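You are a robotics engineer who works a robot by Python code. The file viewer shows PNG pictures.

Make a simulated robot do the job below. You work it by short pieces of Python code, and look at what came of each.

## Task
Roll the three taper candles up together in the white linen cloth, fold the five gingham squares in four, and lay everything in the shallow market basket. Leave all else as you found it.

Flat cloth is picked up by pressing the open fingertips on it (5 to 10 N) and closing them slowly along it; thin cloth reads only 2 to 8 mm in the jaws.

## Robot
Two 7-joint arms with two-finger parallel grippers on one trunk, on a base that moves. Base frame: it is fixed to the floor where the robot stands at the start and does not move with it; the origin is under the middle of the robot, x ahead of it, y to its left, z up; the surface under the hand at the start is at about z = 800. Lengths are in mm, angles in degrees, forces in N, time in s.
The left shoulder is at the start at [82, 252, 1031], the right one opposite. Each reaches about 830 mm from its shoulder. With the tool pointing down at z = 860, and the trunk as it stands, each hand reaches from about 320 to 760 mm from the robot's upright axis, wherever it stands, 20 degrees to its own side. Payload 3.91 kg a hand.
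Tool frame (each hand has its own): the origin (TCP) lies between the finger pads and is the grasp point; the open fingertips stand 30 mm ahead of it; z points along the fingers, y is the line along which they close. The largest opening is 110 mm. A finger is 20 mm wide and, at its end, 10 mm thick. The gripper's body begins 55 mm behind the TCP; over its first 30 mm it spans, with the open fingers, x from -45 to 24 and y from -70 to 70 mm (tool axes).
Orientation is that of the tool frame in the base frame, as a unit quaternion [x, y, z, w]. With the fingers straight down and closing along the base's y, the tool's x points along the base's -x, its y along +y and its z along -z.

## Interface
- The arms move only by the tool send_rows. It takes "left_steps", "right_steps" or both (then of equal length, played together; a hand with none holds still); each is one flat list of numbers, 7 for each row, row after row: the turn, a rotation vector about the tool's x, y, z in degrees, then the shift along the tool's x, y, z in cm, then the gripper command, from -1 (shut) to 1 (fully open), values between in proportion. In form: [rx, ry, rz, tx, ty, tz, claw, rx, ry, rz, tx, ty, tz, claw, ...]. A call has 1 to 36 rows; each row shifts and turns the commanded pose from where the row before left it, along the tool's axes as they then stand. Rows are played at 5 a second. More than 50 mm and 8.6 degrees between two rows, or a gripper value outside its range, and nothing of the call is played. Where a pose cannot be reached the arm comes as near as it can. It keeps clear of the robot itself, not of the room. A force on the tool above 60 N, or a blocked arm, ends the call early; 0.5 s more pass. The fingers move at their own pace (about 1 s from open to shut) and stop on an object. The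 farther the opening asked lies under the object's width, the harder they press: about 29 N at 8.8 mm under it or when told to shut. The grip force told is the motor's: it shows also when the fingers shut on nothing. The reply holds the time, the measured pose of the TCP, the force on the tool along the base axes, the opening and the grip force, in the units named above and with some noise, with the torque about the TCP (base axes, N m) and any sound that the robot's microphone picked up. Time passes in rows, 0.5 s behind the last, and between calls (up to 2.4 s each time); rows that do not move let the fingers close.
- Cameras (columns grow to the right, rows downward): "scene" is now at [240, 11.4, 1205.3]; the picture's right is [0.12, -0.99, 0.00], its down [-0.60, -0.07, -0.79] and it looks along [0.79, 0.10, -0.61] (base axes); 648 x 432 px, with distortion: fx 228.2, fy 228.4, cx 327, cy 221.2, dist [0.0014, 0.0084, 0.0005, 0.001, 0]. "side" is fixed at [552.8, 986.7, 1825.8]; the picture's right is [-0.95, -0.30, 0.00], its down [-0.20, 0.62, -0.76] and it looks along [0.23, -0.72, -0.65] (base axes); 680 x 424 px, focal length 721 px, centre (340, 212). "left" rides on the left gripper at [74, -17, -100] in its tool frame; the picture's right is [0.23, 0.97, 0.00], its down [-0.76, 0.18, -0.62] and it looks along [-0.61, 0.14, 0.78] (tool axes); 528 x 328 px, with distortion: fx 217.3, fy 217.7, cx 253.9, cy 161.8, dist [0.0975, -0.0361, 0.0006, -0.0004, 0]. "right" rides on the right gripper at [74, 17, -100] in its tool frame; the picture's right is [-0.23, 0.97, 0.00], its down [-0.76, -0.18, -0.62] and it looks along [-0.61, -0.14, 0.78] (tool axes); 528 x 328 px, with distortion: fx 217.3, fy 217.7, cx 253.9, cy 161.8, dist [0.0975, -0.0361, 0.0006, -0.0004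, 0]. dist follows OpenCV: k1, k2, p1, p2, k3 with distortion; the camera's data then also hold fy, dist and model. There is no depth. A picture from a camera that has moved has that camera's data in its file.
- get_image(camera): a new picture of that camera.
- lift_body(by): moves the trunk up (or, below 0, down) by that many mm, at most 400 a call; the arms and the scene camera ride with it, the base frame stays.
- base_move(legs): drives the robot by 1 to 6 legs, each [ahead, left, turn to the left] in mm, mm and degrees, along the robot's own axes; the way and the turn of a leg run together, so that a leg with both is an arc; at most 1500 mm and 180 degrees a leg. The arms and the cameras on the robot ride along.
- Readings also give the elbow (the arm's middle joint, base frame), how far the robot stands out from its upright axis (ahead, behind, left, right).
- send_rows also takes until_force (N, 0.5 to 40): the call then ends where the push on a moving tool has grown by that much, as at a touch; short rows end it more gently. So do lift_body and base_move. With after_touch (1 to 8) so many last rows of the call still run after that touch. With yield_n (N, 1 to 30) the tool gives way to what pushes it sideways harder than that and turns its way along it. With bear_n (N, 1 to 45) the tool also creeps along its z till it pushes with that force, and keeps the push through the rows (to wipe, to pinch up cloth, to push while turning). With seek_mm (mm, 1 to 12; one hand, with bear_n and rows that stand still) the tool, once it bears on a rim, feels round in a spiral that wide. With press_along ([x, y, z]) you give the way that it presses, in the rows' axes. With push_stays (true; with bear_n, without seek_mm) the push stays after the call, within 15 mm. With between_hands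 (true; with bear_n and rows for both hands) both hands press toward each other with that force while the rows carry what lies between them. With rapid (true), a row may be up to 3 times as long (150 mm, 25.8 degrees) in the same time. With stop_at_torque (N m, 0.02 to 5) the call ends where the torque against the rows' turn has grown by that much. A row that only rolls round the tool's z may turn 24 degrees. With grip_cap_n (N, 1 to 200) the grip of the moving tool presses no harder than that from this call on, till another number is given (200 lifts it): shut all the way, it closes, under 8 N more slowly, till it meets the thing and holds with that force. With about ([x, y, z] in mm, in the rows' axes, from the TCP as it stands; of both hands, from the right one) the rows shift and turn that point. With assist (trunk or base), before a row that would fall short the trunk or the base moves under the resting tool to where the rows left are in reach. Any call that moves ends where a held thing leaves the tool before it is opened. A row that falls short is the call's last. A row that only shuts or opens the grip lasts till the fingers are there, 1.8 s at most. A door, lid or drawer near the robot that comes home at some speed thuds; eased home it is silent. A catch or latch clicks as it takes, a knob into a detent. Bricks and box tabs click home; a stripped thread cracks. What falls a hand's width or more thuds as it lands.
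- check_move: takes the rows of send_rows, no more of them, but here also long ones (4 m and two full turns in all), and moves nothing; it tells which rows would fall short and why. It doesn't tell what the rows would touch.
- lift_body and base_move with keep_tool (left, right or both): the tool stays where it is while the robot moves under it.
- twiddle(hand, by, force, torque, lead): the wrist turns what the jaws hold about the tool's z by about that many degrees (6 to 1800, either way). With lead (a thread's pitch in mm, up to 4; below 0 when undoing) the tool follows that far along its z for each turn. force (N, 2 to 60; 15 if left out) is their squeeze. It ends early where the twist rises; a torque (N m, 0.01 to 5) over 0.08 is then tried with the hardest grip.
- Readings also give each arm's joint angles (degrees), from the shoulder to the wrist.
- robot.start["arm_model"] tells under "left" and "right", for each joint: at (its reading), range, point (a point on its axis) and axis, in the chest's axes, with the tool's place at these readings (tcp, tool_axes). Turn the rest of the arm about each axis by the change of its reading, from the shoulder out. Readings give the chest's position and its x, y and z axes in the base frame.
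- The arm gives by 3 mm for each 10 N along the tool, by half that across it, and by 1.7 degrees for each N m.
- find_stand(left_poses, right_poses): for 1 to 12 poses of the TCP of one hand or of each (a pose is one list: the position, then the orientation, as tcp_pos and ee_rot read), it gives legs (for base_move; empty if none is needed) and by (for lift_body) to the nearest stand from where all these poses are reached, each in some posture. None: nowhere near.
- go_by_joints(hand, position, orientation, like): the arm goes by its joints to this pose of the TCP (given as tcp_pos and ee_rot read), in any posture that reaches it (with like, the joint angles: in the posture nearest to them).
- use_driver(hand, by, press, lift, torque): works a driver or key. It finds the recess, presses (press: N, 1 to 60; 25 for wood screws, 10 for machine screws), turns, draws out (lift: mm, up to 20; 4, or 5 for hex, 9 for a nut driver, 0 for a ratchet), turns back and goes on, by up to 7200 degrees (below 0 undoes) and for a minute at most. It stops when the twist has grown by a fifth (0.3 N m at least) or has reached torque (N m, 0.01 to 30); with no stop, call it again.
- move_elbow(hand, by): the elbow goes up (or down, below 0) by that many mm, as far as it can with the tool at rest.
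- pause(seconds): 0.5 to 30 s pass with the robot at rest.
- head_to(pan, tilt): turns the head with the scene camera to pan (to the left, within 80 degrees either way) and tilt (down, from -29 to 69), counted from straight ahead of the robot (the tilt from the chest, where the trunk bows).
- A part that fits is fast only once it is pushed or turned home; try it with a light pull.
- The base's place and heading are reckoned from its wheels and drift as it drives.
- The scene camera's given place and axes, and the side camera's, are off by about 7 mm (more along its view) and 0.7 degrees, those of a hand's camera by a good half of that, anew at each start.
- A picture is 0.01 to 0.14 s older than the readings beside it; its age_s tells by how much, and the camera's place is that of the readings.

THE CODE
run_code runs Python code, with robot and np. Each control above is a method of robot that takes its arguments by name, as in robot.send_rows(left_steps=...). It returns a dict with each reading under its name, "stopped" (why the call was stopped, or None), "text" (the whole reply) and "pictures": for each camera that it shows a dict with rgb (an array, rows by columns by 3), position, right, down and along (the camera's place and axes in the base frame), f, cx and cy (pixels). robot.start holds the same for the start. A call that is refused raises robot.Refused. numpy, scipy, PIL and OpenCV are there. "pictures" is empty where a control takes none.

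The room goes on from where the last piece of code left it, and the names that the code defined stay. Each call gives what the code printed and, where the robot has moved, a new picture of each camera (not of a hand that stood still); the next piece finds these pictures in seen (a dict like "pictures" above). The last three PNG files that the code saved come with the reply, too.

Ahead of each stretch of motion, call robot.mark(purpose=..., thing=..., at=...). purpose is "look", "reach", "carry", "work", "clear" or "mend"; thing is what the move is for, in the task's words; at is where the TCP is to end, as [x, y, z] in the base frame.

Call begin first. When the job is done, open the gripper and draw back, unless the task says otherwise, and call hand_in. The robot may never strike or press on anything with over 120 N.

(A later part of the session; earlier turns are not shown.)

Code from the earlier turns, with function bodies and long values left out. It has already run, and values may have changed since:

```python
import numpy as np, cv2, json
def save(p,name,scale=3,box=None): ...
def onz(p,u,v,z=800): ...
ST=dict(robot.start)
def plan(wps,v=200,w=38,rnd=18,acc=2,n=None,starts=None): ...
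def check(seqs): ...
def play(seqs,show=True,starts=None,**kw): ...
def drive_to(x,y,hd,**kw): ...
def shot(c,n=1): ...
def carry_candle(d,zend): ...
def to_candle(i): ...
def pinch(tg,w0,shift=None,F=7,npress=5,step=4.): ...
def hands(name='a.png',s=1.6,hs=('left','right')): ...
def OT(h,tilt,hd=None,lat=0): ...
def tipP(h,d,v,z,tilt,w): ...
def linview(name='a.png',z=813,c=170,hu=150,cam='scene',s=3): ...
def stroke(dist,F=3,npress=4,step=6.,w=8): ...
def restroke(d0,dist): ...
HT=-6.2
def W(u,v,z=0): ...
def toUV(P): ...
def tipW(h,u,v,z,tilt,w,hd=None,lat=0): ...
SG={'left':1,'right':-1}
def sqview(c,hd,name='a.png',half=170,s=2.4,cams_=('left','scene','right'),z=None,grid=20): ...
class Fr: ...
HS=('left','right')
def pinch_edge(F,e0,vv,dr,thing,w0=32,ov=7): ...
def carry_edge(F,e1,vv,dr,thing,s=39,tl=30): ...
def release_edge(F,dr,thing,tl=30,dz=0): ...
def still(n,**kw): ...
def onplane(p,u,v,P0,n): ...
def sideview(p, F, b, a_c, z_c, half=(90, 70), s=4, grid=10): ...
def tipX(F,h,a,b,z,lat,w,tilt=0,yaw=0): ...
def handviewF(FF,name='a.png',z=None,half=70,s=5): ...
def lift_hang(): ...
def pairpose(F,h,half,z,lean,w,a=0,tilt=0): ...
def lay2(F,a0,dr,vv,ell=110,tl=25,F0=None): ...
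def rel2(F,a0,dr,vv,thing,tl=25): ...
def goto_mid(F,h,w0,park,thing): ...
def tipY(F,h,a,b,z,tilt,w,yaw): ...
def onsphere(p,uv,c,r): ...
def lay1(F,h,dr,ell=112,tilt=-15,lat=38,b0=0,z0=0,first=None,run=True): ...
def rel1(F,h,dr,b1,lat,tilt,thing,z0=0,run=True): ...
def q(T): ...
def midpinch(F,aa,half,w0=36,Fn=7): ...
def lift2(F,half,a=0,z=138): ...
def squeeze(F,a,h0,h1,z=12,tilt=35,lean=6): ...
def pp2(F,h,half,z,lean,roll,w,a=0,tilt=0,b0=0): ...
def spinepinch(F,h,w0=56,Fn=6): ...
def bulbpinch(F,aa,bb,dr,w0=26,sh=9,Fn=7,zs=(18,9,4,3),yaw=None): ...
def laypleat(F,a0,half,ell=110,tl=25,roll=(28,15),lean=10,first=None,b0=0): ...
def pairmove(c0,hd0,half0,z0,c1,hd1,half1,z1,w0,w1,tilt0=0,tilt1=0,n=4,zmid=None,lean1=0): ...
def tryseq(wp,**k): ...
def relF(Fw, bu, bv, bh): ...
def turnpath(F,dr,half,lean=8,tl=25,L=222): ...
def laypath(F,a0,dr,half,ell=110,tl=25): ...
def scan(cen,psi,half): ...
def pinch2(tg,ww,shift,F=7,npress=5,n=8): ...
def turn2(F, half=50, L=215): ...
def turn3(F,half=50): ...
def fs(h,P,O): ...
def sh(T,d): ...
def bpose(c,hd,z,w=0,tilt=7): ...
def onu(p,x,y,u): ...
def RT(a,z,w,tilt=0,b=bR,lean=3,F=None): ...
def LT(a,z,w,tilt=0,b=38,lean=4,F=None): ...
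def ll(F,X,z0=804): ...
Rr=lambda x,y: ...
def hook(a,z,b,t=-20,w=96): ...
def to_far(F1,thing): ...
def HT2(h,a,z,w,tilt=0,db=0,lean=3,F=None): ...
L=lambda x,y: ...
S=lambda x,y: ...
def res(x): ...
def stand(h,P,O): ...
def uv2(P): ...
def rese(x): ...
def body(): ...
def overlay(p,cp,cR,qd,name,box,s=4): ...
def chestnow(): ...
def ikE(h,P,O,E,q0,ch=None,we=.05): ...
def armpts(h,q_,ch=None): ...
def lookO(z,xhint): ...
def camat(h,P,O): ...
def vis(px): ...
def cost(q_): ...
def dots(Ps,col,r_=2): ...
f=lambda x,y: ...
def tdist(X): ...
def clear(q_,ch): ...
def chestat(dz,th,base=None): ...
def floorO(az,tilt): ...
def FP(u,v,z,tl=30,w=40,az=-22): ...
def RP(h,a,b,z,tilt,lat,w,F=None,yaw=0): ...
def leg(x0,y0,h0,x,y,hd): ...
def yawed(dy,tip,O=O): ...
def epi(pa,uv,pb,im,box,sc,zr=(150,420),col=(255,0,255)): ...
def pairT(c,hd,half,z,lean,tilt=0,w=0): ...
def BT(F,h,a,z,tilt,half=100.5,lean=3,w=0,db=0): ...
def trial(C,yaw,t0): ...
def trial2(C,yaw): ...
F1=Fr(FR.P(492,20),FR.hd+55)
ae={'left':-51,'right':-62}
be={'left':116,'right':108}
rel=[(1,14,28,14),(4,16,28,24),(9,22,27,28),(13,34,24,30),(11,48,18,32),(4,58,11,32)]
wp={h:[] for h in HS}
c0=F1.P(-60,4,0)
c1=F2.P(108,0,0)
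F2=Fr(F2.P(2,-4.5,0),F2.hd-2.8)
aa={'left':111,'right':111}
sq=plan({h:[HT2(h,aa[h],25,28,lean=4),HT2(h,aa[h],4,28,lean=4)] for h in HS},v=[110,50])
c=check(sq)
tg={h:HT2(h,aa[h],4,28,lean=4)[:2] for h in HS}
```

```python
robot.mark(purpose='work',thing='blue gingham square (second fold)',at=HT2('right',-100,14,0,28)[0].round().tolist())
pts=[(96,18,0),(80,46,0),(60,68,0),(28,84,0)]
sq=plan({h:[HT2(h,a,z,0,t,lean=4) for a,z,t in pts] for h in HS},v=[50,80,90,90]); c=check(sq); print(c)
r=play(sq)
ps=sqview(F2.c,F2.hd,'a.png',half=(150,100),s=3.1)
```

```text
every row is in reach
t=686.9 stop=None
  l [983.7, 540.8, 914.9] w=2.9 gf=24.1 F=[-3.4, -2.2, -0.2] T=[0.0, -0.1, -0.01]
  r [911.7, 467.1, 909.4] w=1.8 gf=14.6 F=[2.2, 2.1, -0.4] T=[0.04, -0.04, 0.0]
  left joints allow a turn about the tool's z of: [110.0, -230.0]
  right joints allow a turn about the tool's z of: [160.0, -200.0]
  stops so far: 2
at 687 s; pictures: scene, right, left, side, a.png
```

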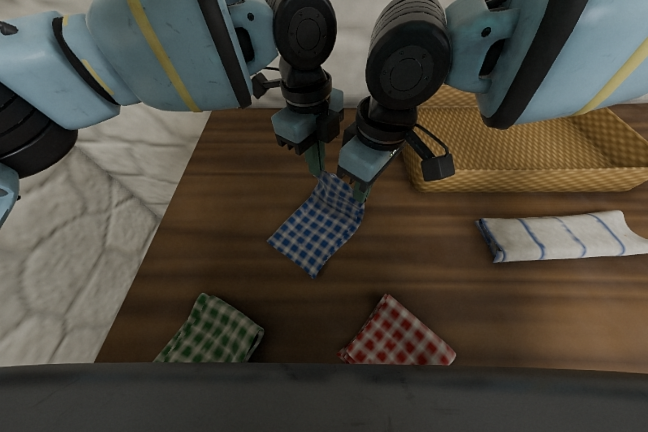

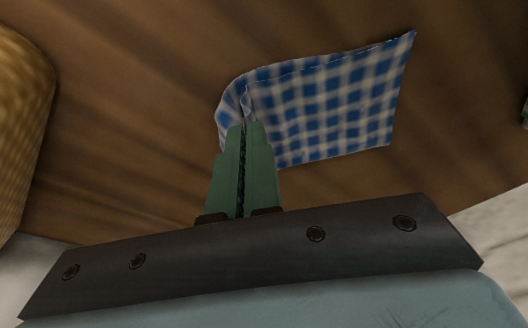

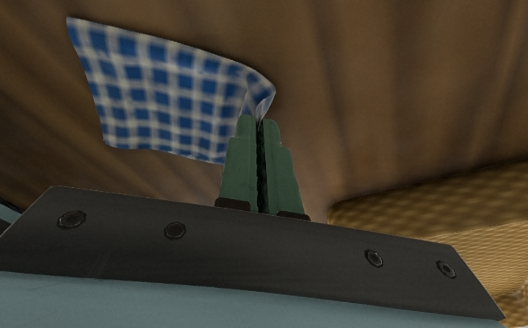

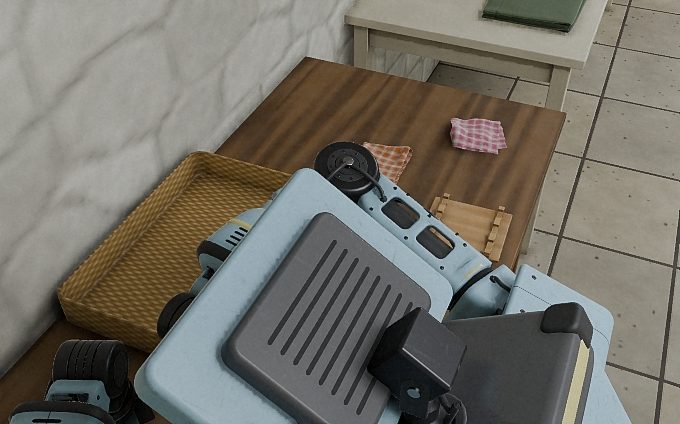

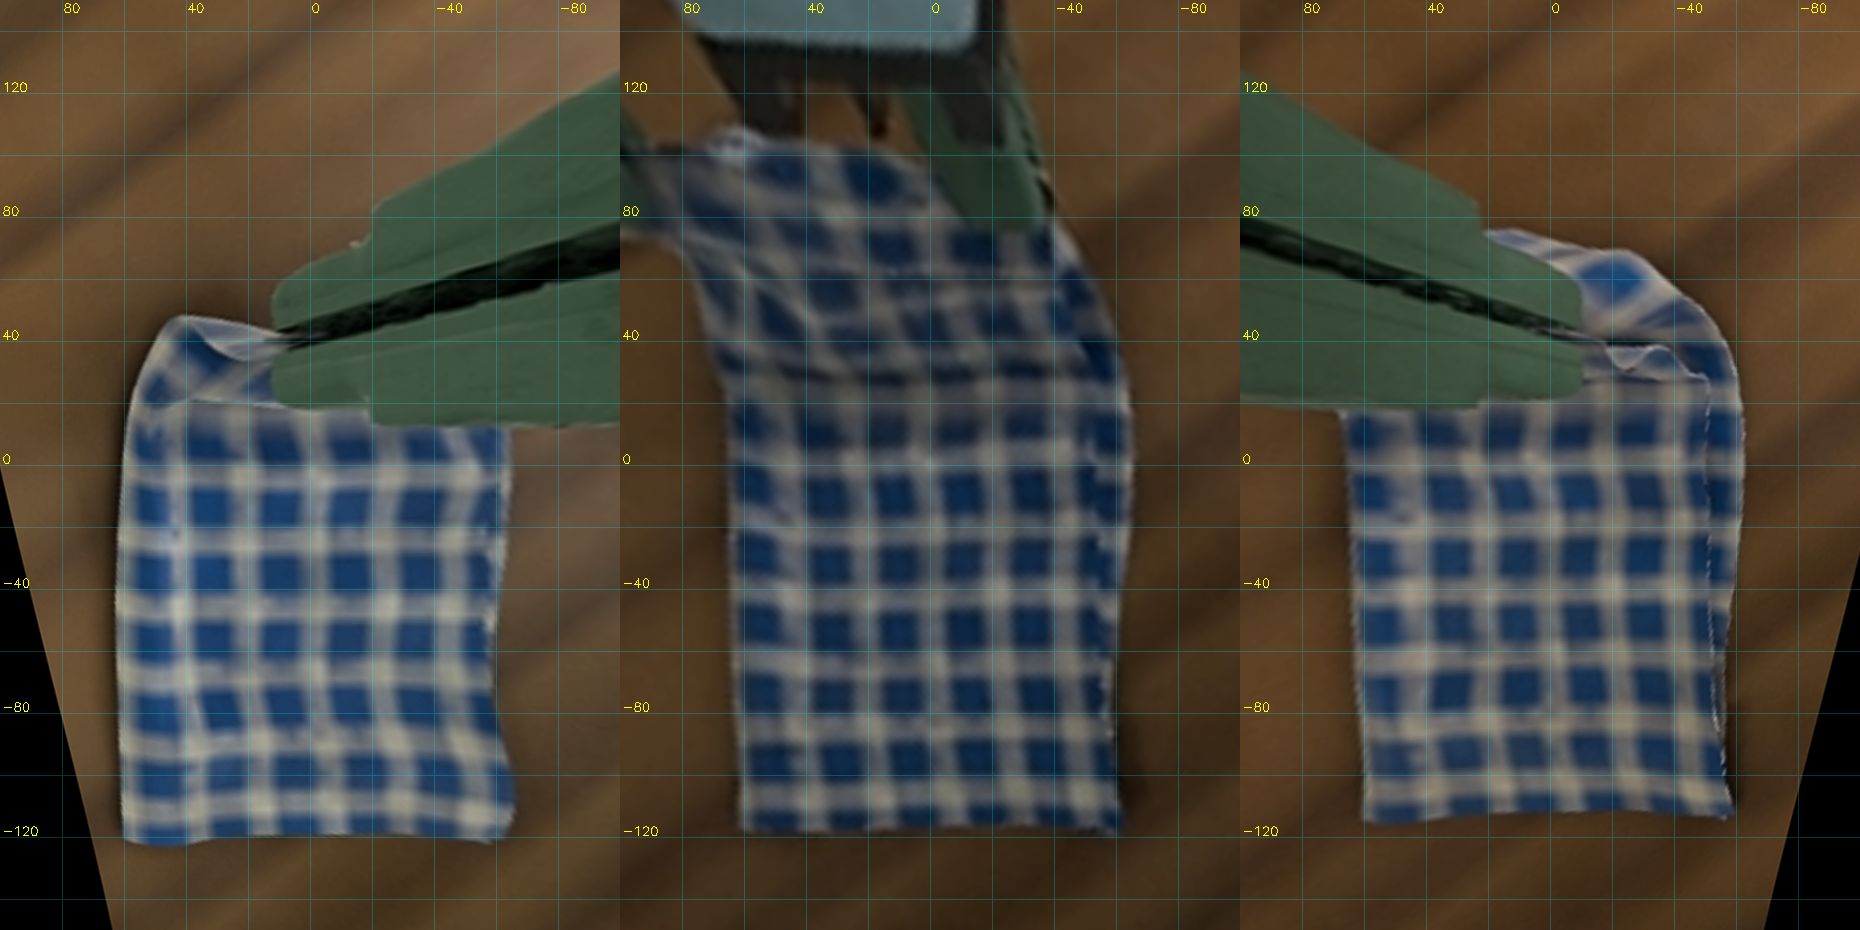

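```python
ne={'left':-120,'right':-115}
pts=[(106,82,6),(56,55,16),(28,28,24),(19,14,28)]
sq=plan({h:[HT2(h,ne[h]+a,z,0,t,db=-1,lean=4) for a,z,t in pts] for h in HS},v=[90,90,70,45]); c=check(sq); print(c)
if 'every row' in c:
    r=play(sq)
    hands('a.png',1.7)
```

```text
every row is in reach
t=690.1 stop=None
  l [880.5, 640.0, 846.1] w=2.9 gf=24.2 F=[-1.0, 0.3, 0.1] T=[-0.02, -0.08, 0.03]
  r [815.0, 563.5, 837.7] w=1.8 gf=14.3 F=[0.0, 0.2, -0.2] T=[0.0, -0.02, -0.01]
  left joints allow a turn about the tool's z of: [170.0, -150.0]
  right joints allow a turn about the tool's z of: [100.0, -10.0]
  stops so far: 2
at 690 s; pictures: scene, right, left, side, a.png
```

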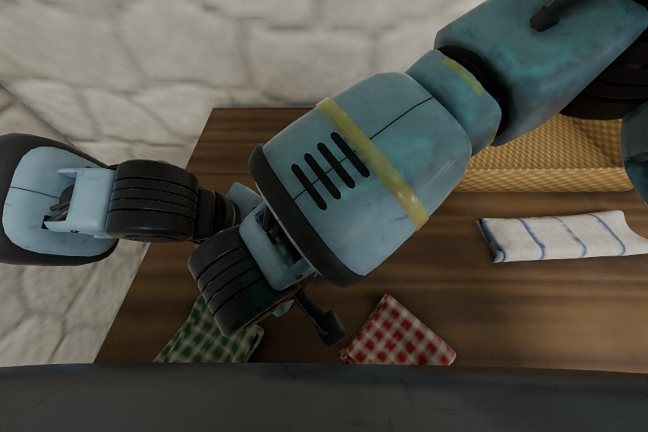

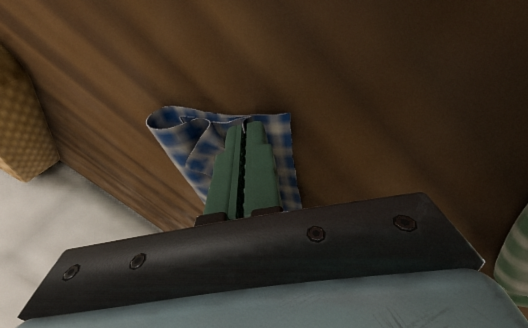

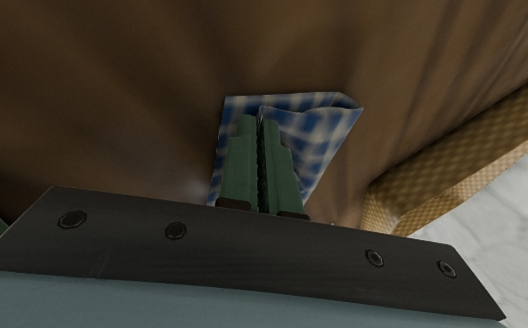

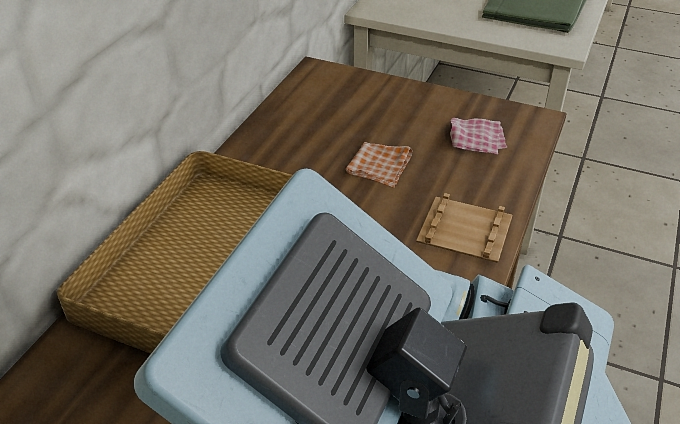

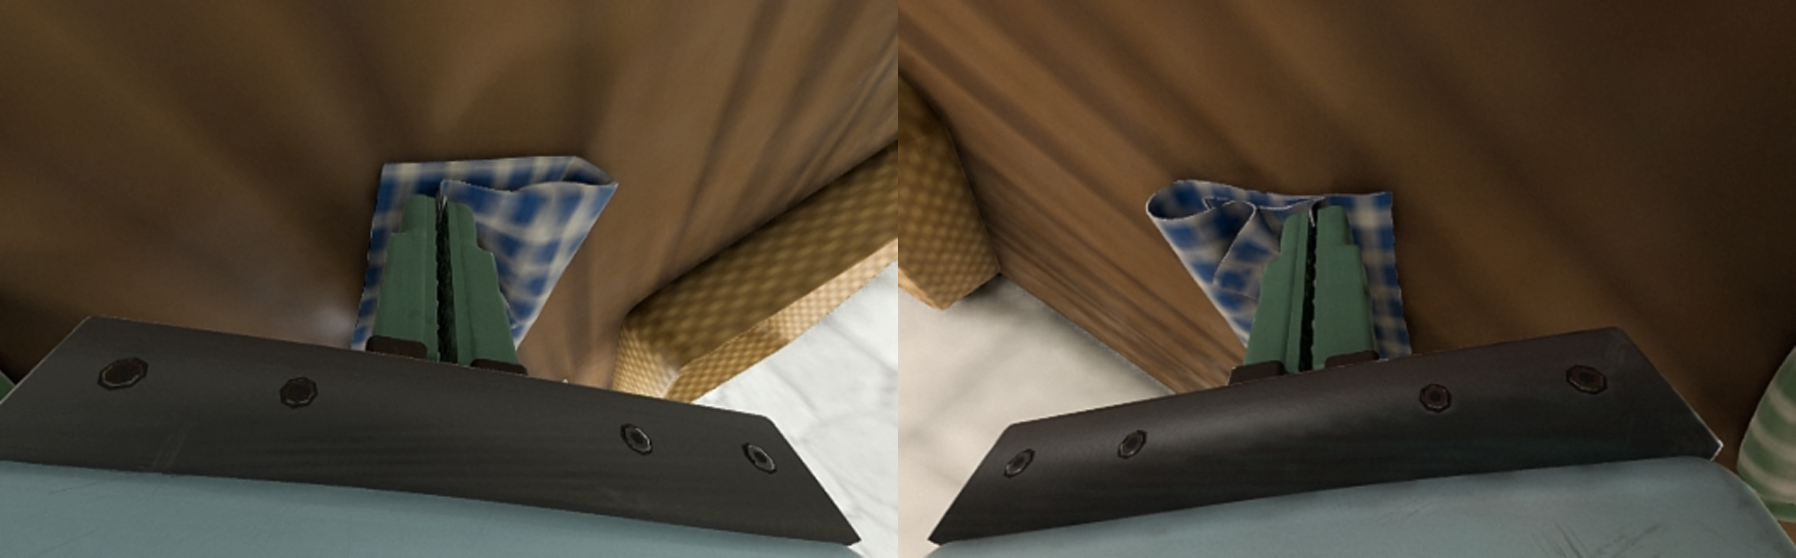

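```python
rel=[(18,15,27,14),(15,17,25,24),(10,23,23,28),(7,35,20,30),(10,50,15,32),(20,66,9,32),(34,80,4,32)]
sq={h:[HT2(h,ne[h]+a,z,w,t,db=-1+k*1.2,lean=4) for k,(a,z,t,w) in enumerate(rel)] for h in HS}; c=check(sq); print(c)
robot.mark(purpose='clear',thing='blue gingham square',at=sq['right'][-1][0].round().tolist())
if 'every row' in c: r=play(sq)
F4=Fr(F2.P(-118,0,0),F2.hd)
ps=sqview(F4.P(60,0),F4.hd,'a.png',half=(100,80),s=4)
hands('b.png',1.7)
```

```text
every row is in reach
t=692.1 stop=None
  l [904.6, 626.7, 914.1] w=31.8 gf=0.1 F=[-1.2, -0.2, -0.4] T=[0.04, -0.15, 0.01]
  r [827.9, 542.1, 908.6] w=31.8 gf=0.0 F=[0.2, -0.2, -0.3] T=[0.04, 0.02, 0.0]
  left joints allow a turn about the tool's z of: [120.0, -220.0]
  right joints allow a turn about the tool's z of: [130.0, -220.0]
  stops so far: 2
at 692 s; pictures: scene, right, left, side, a.png, b.png
```

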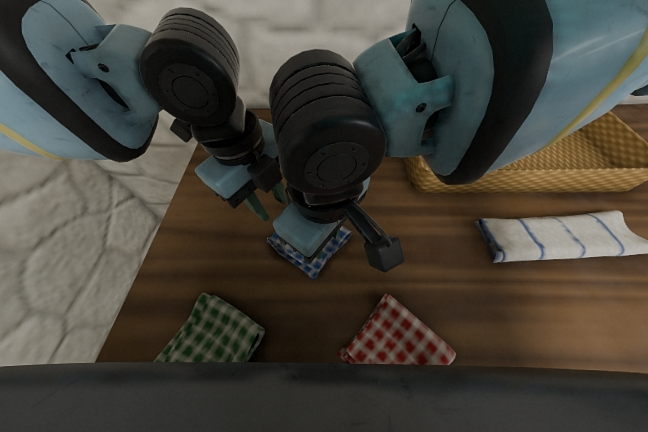

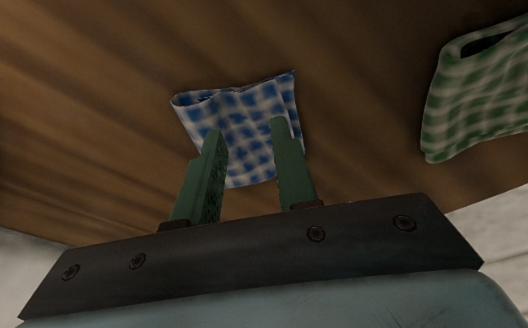

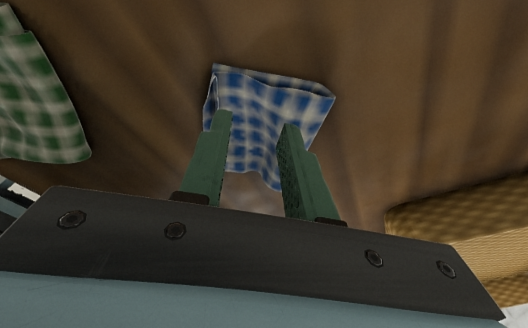

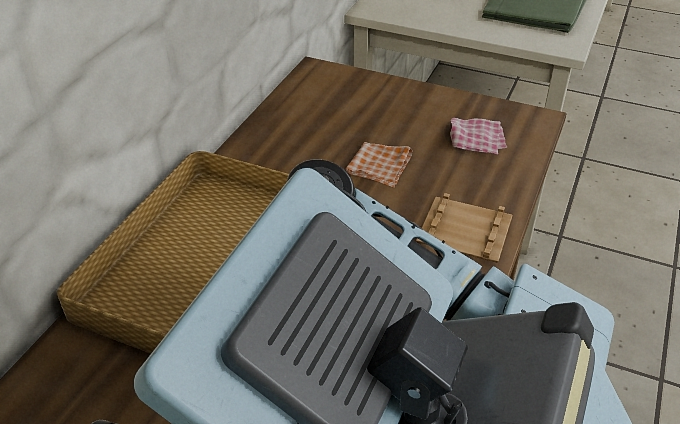

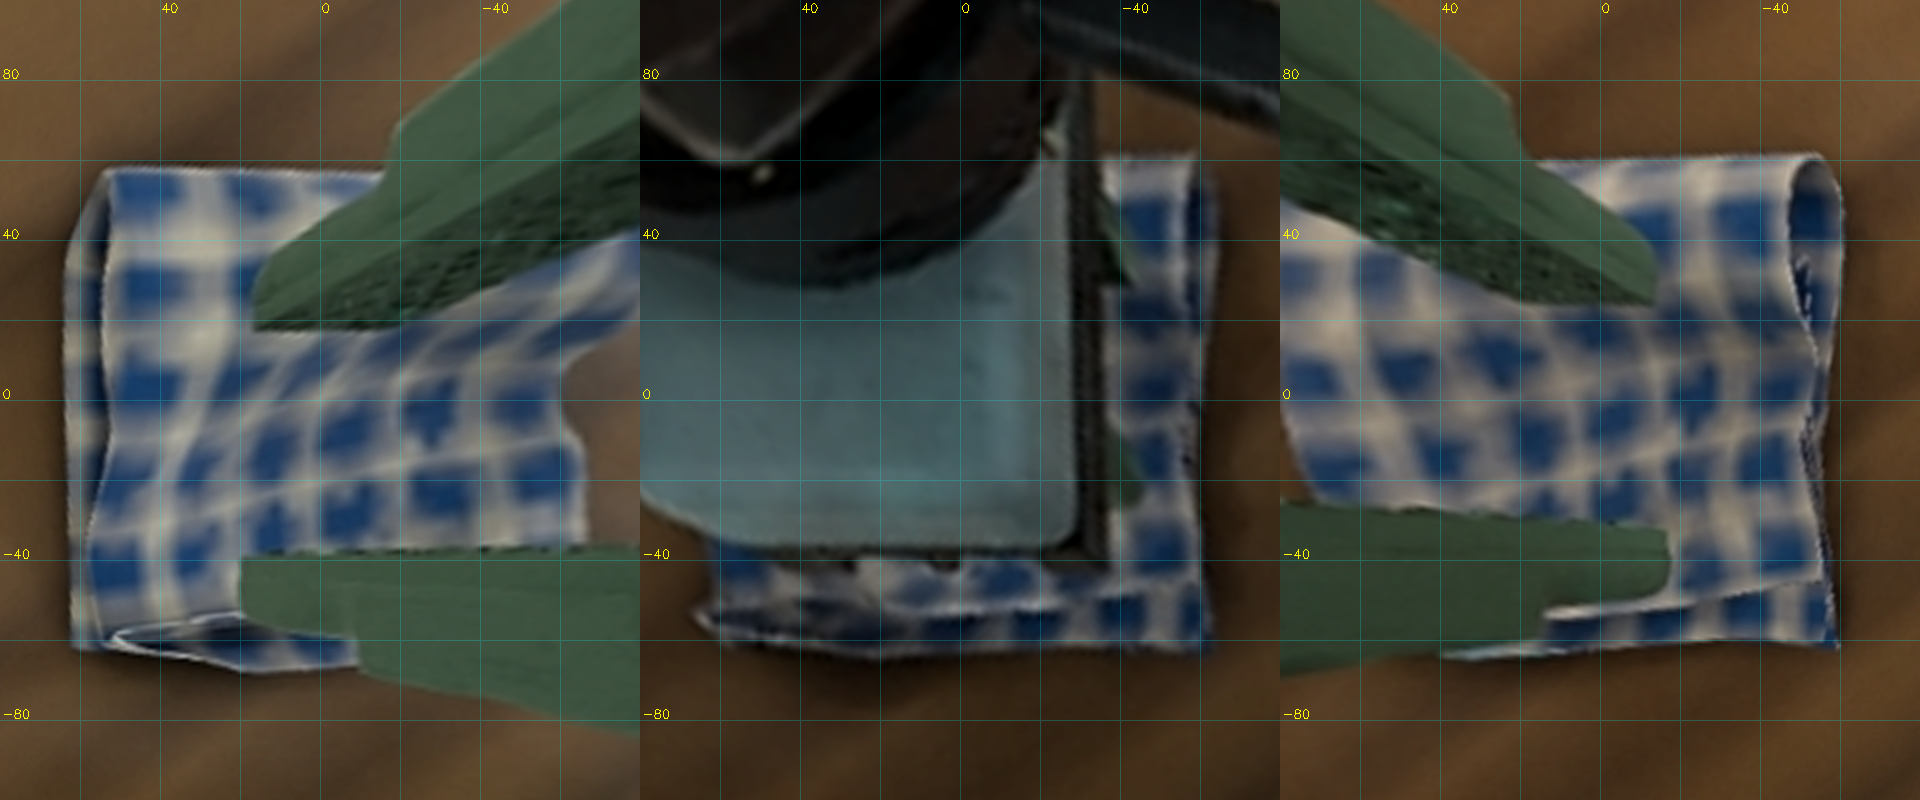

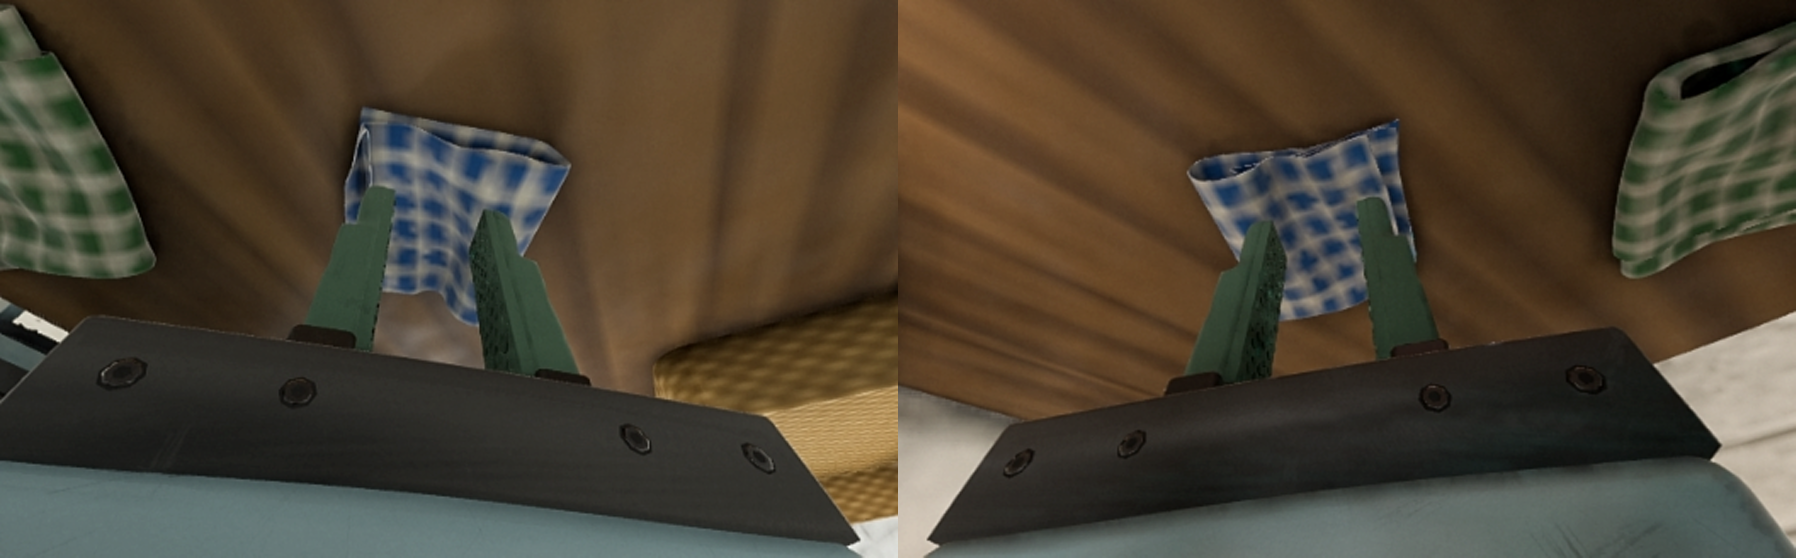

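```python
x,y,hd=ST['robot x, y, heading']; FR=Fr(np.array([x,y,0]),hd)
for D,t in [(740,20),(760,20),(760,30),(780,30),(800,30),(800,40),(820,40),(840,45)]:
    sq={h:[pp2(FR,h,54,200,4,0,30,a=500,tilt=10),pp2(FR,h,51,200,3,0,30,a=650,tilt=t),pp2(FR,h,51,145,3,0,30,a=D,tilt=t)] for h in HS}
    print(D,t,check(sq)[:200])
print(ST['chest position'],ST['trunk travel left (down, up)'],ST['stands out'])
```

```text
740 20 every row is in reach
760 20 every row is in reach
760 30 every row is in reach
780 30 every row is in reach
800 30 right hand would fall short: row 3 (row 3: the arm is stretched; short by 5.0 mm and 0.0 degrees; no clear posture reaches the last pose from here; it does with the base 100.0 mm ahead and 0.0 to the 
800 40 every row is in reach
820 40 every row is in reach
840 45 every row is in reach
[512.7, 566.6, 1065.5] [-316.0, 198.0] [500.0, 310.0, 490.0, 360.0]
at 692 s; pictures: scene, side
```

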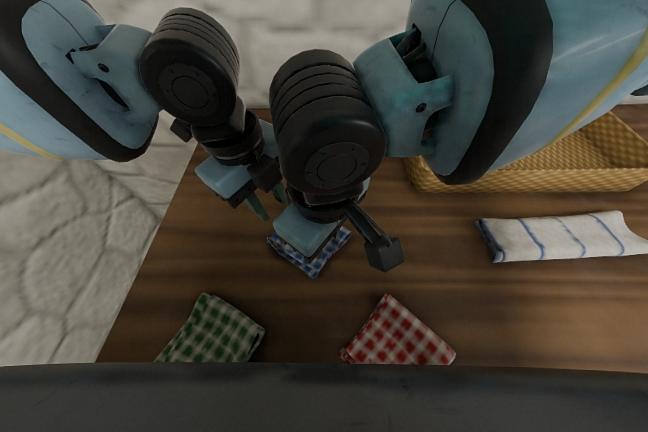

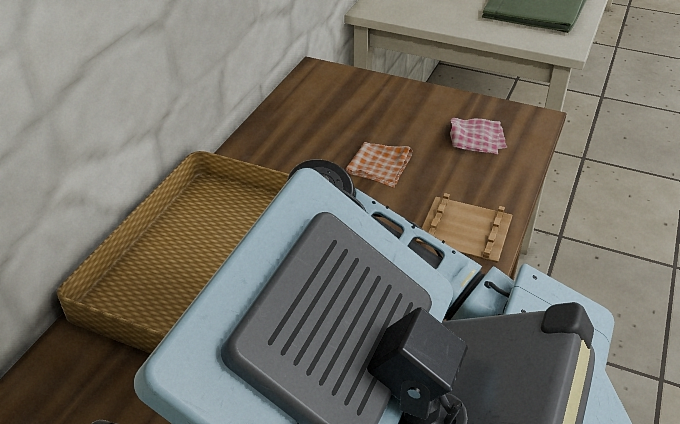

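```python
def PT(F,h,a,z,w,half,tilt=0,lean=3,b0=0): return pp2(F,h,half,z,lean,0,w,a=a,tilt=tilt,b0=b0)
FP_=F4; aa={'left':106,'right':110}
robot.mark(purpose='reach',thing='blue gingham square (folded)',at=PT(F4,'right',110,5,28,49)[0].round().tolist())
sq=plan({h:[PT(F4,h,aa[h]-8,62,28,50),PT(F4,h,aa[h],42,28,49.5)] for h in HS},v=[130,80]); c=check(sq); print(c)
r=play(sq)
ps=sqview(F4.P(70,0),F4.hd,'a.png',half=(90,80),s=4,z={'left':812,'right':806,'scene':811})
```

```text
every row is in reach
t=693.7 stop=None
  l [955.0, 567.6, 876.3] w=28.8 gf=0.1 F=[-1.3, -0.1, -0.1] T=[0.01, -0.17, 0.0]
  r [887.5, 491.9, 869.1] w=28.8 gf=0.0 F=[0.1, 0.2, 0.0] T=[-0.02, 0.03, 0.0]
  left joints allow a turn about the tool's z of: [120.0, -250.0]
  right joints allow a turn about the tool's z of: [140.0, -200.0]
  stops so far: 2
at 694 s; pictures: scene, right, left, side, a.png
```

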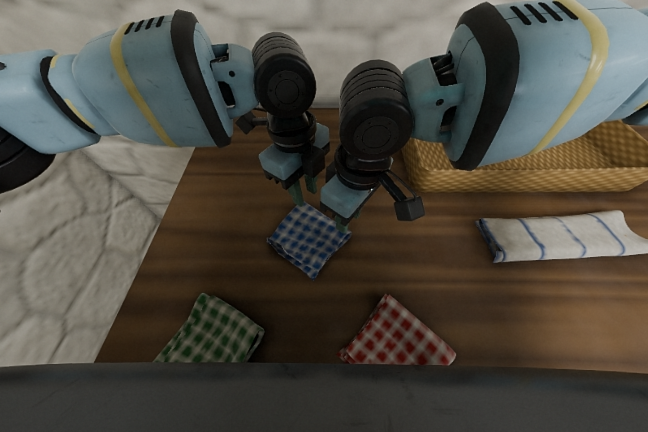

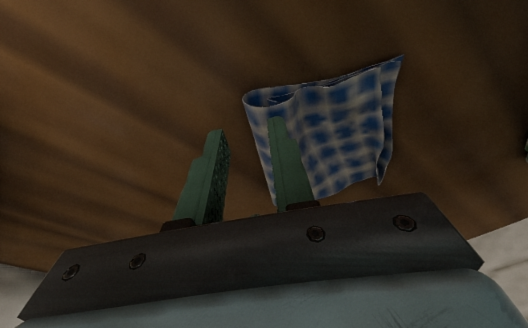

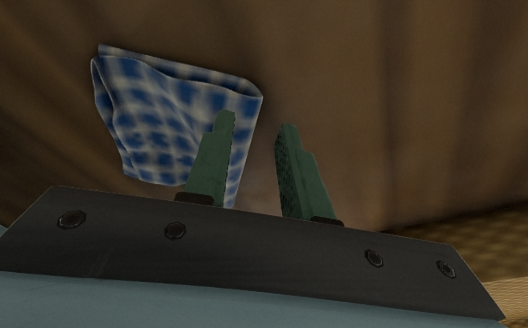

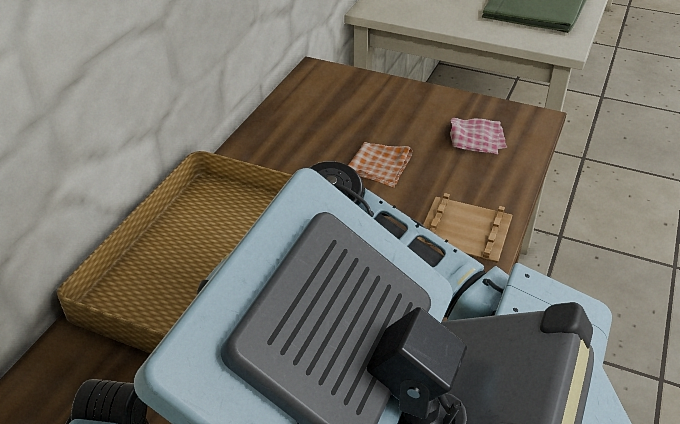

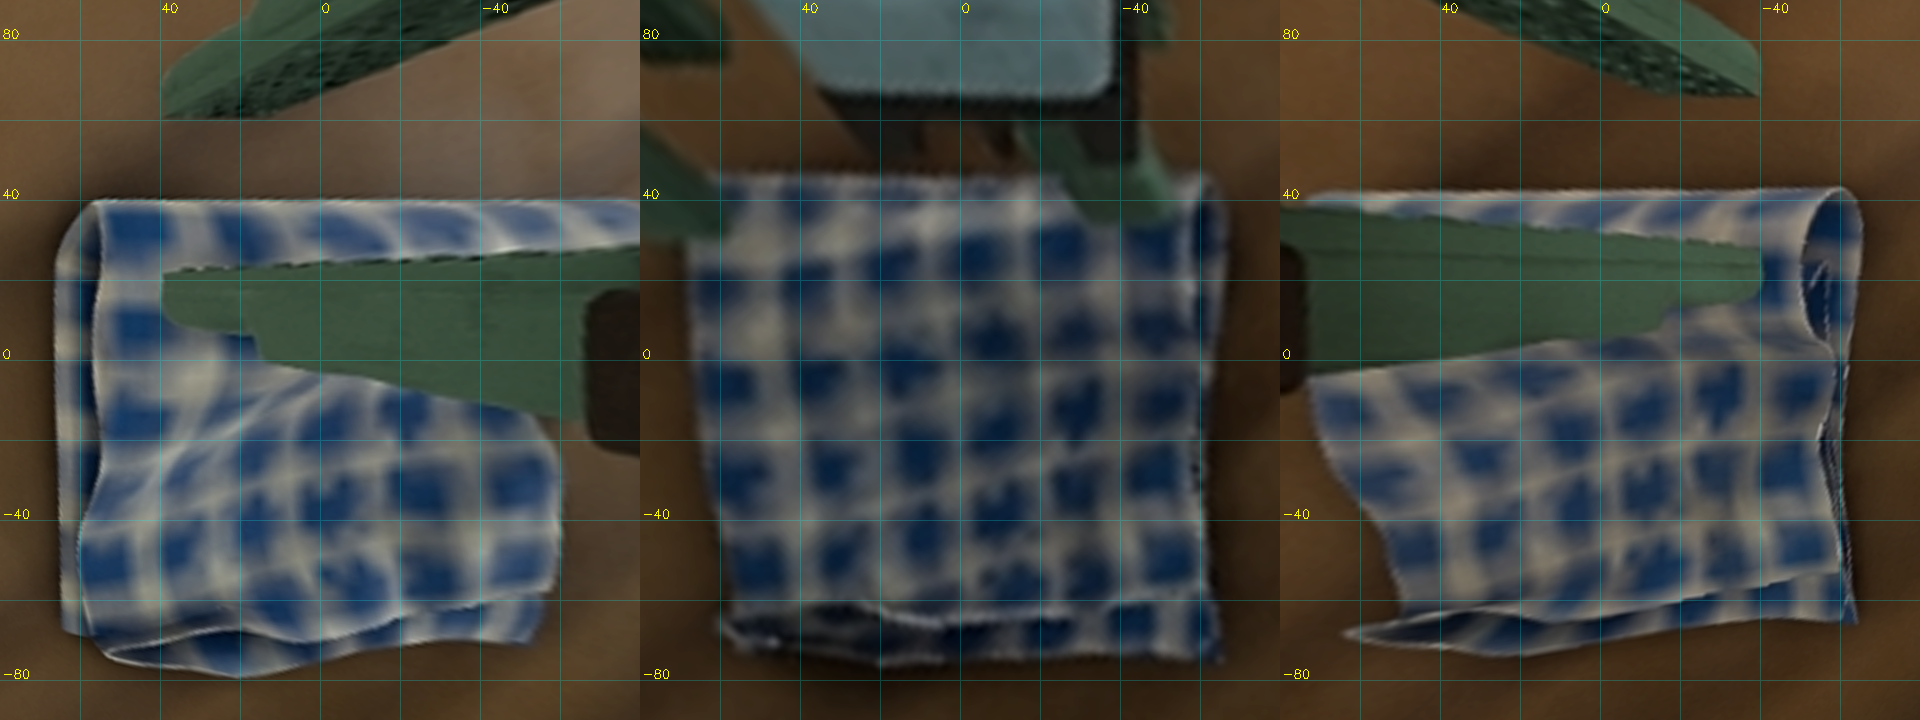

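```python
def bulb2(F,aa,bb,w0=32,sh=9,Fn=6,lean=3,dr=-1):
    T=lambda h,z: pp2(F,h,0,z,lean,0,w0,a=aa[h],b0=bb[h])
    sq=plan({h:[T(h,18),T(h,5)] for h in HS},v=[90,45]); c=check(sq)
    if 'every row' not in c: print(c); return None
    play(sq,show=False)
    return pinch({h:T(h,5)[:2] for h in HS},w0,shift={h:F.eu*sh*dr for h in HS},F=Fn,npress=5)
aa={'left':97,'right':100}; bb={'left':50,'right':-51}
r=bulb2(F4,aa,bb)
hands('a.png',1.7)
```

```text
t=698.4 stop=None
  l [942.4, 580.1, 836.1] w=3.5 gf=8.5 F=[-0.6, -2.1, 5.7] T=[0.03, -0.13, 0.0]
  r [872.9, 504.1, 831.2] w=2.2 gf=8.8 F=[1.4, -0.5, 4.8] T=[0.04, 0.03, 0.0]
  left_mean force: [-0.39, -1.97, 6.18]
  right_mean force: [1.56, -0.77, 6.38]
  left joints allow a turn about the tool's z of: [120.0, -220.0]
  right joints allow a turn about the tool's z of: [130.0, -180.0]
  stops so far: 2
at 698 s; pictures: scene, right, left, side, a.png
```

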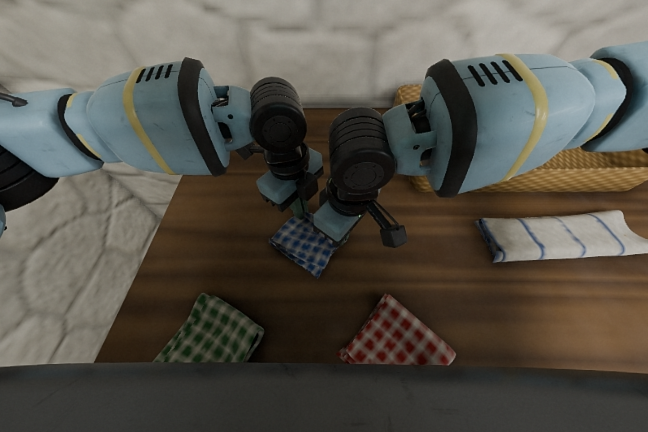

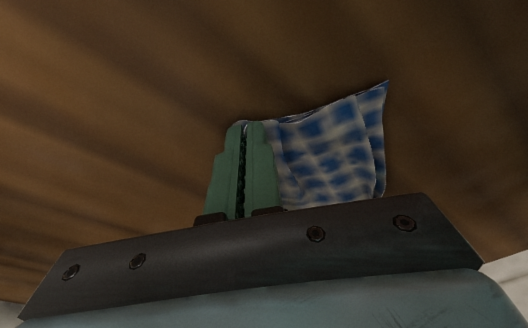

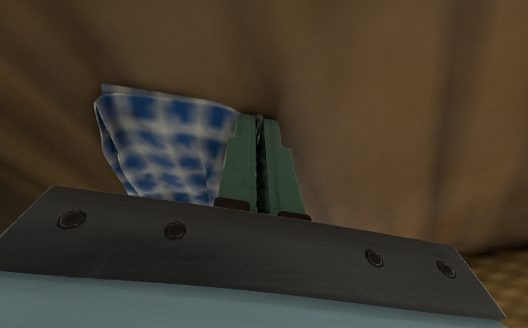

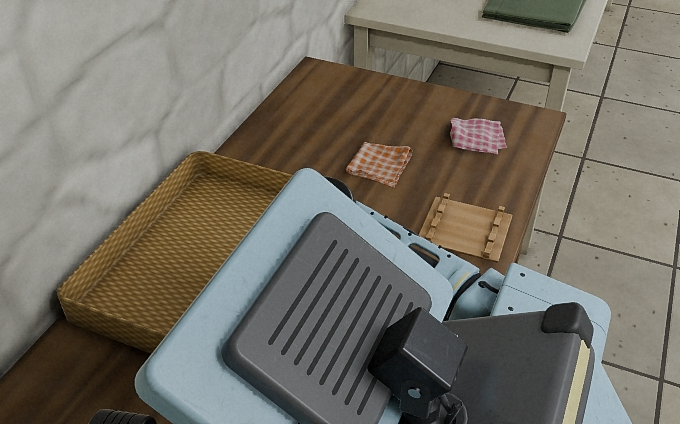

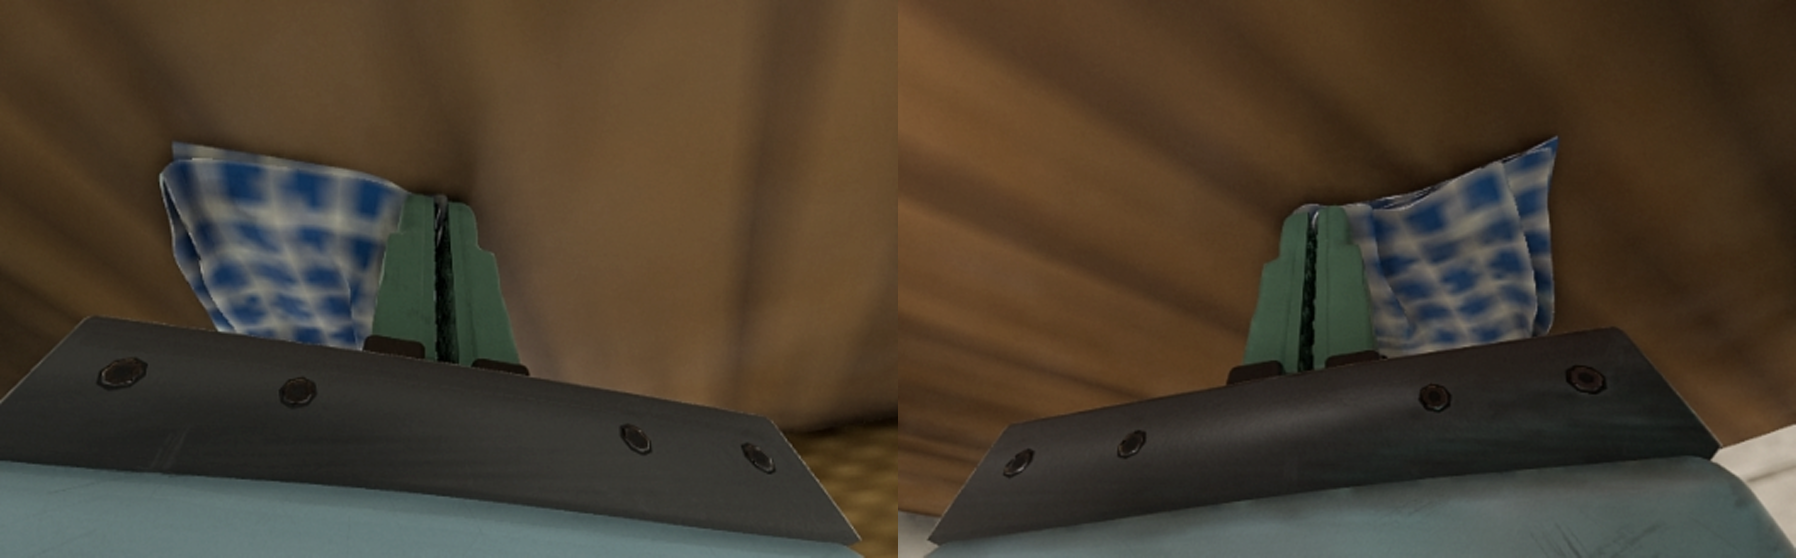

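```python
robot.mark(purpose='carry',thing='blue gingham square (folded)',at=W(1100,300,850).round().tolist())
T=lambda h,a,z: pp2(F4,h,0,z,3,0,0,a=a,b0=bb[h]-SG[h]*1)
sq=plan({h:[T(h,aa[h]-11,22),T(h,78,70),T(h,62,140)] for h in HS},v=[40,80,100]); print(check(sq))
r=play(sq)
hands('a.png',1.7); s=shot('scene',1); save(s,'s.png',5,(230,130,400,290))
```

```text
every row is in reach
t=701.1 stop=None
  l [923.4, 599.7, 971.5] w=3.5 gf=7.8 F=[-0.9, -0.6, -0.3] T=[0.08, -0.12, -0.01]
  r [851.3, 526.3, 965.1] w=2.2 gf=8.6 F=[0.2, 0.3, 0.0] T=[-0.03, 0.04, 0.0]
  left joints allow a turn about the tool's z of: [120.0, -240.0]
  right joints allow a turn about the tool's z of: [140.0, -210.0]
  stops so far: 2
at 702 s; pictures: scene, right, left, side, a.png, s.png
```

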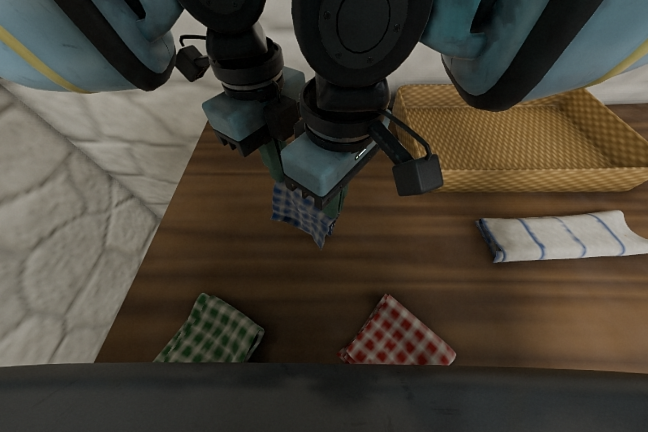

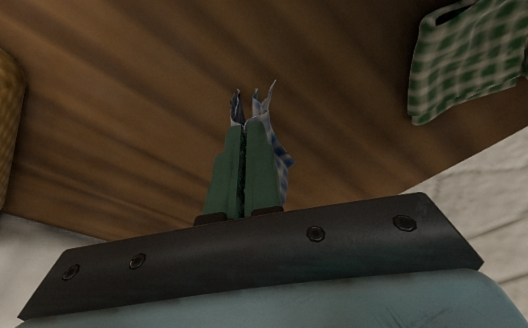

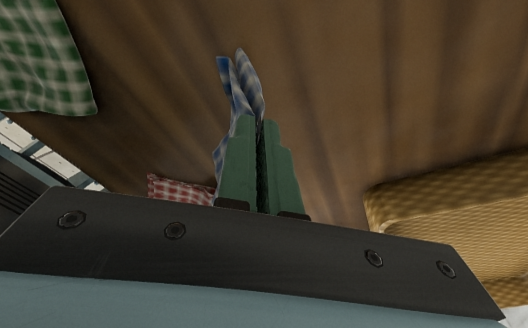

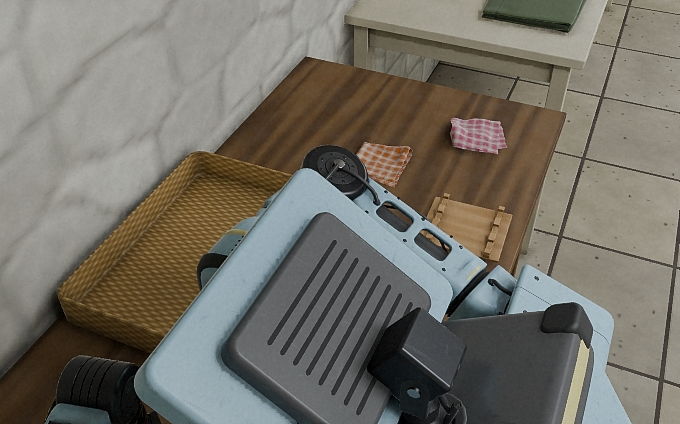

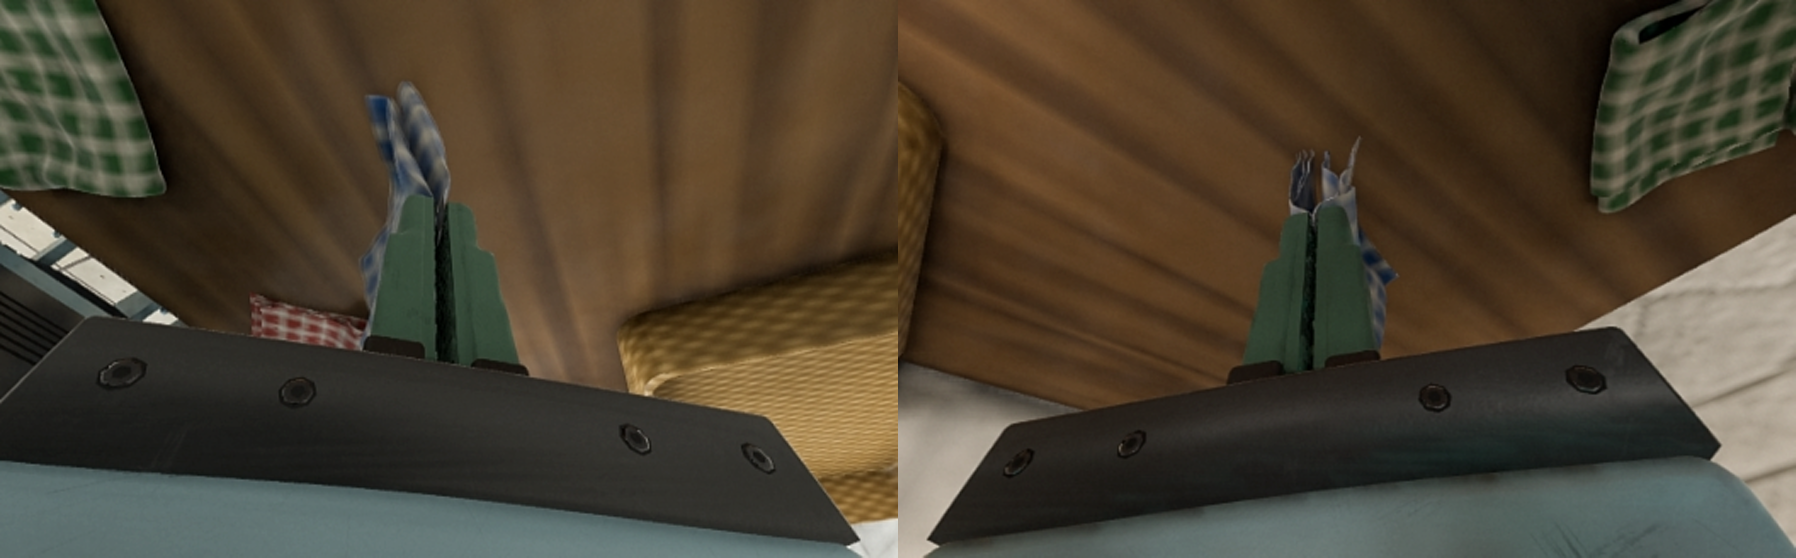

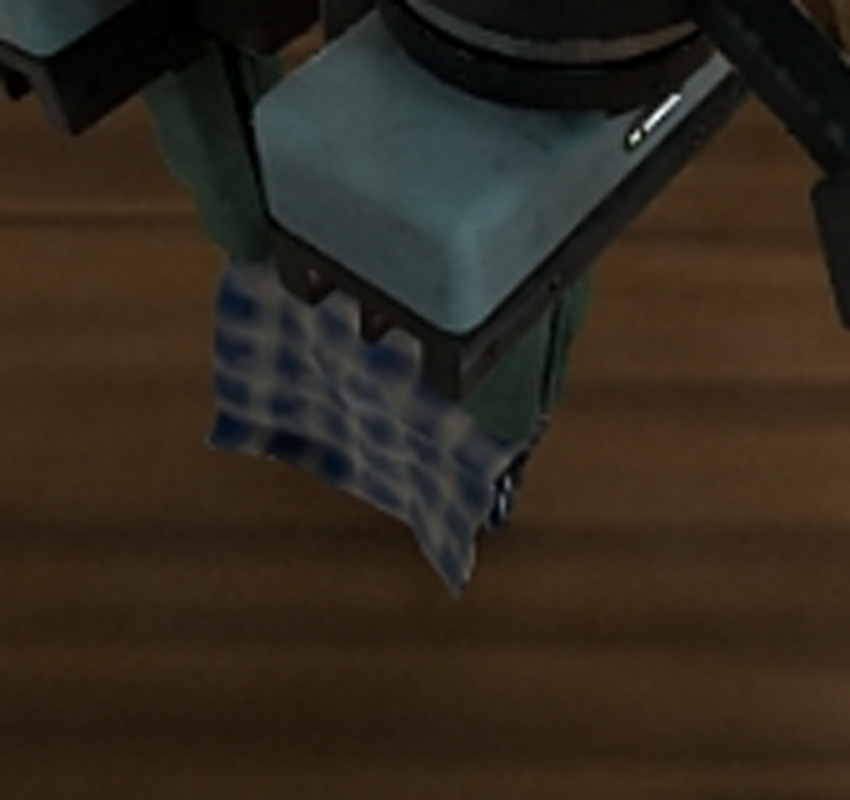

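```python
s=shot('scene',2)
print([toUV(onz(s,*p,877)).round().tolist() for p in[(398,88),(412,172),(640,169),(575,85)]])
def carry(F0,a0,half,z0,F1_,a1,z1,t1,b0=0,n=3,lean=3,t0=0,b1=0):
    wp={h:[] for h in HS}
    for k in range(1,n+1):
        t=k/n; F=Fr(F0.P(a0,b0)*(1-t)+F1_.P(a1,b1)*t,F0.hd+(F1_.hd-F0.hd)*t)
        for h in HS: wp[h].append(pp2(F,h,half,z0+(z1-z0)*min(1,t*1.3),lean,0,0,tilt=t0+(t1-t0)*t))
    return wp
half=49.5
sq=plan(carry(F4,62,half,140,FR,580,225,14,b0=-.5),v=130,w=28,rnd=35); c=check(sq); print(len(sq['left']),c)
if 'every row' in c:
    r=play(sq)
    B=W(405,335); r=drive_to(B[0],B[1],HT)
    x,y,hd=ST['robot x, y, heading']; FR=Fr(np.array([x,y,0]),hd); print(toUV([x,y]))
```

```text
[[1231.0, 432.0], [923.0, 454.0], [927.0, 27.0], [1231.0, -27.0]]
10 every row is in reach
t=707.3 stop=None
  l [1026.0, 559.7, 1058.7] w=3.4 gf=7.7 F=[-1.5, -0.1, -0.3] T=[0.02, -0.19, 0.0]
  r [1013.8, 457.5, 1052.0] w=2.2 gf=8.5 F=[-0.1, -0.1, 0.1] T=[0.02, 0.01, -0.01]
  left joints allow a turn about the tool's z of: [140.0, -200.0]
  right joints allow a turn about the tool's z of: [150.0, -140.0]
  stops so far: 2
t=710.5 stop=None
  l [1011.8, 279.1, 1058.9] w=3.4 gf=7.7 F=[-1.0, 0.0, -0.5] T=[0.01, -0.14, 0.0]
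  r [998.5, 177.2, 1052.2] w=2.2 gf=8.4 F=[0.0, 0.1, -0.1] T=[0.01, 0.02, -0.01]
  stops so far: 2
[440.0, 291.0, -7.0] [620.0, 310.0, 400.0, 390.0]
[405.99861164 336.81764703]
at 711 s; pictures: scene, right, left, side
```

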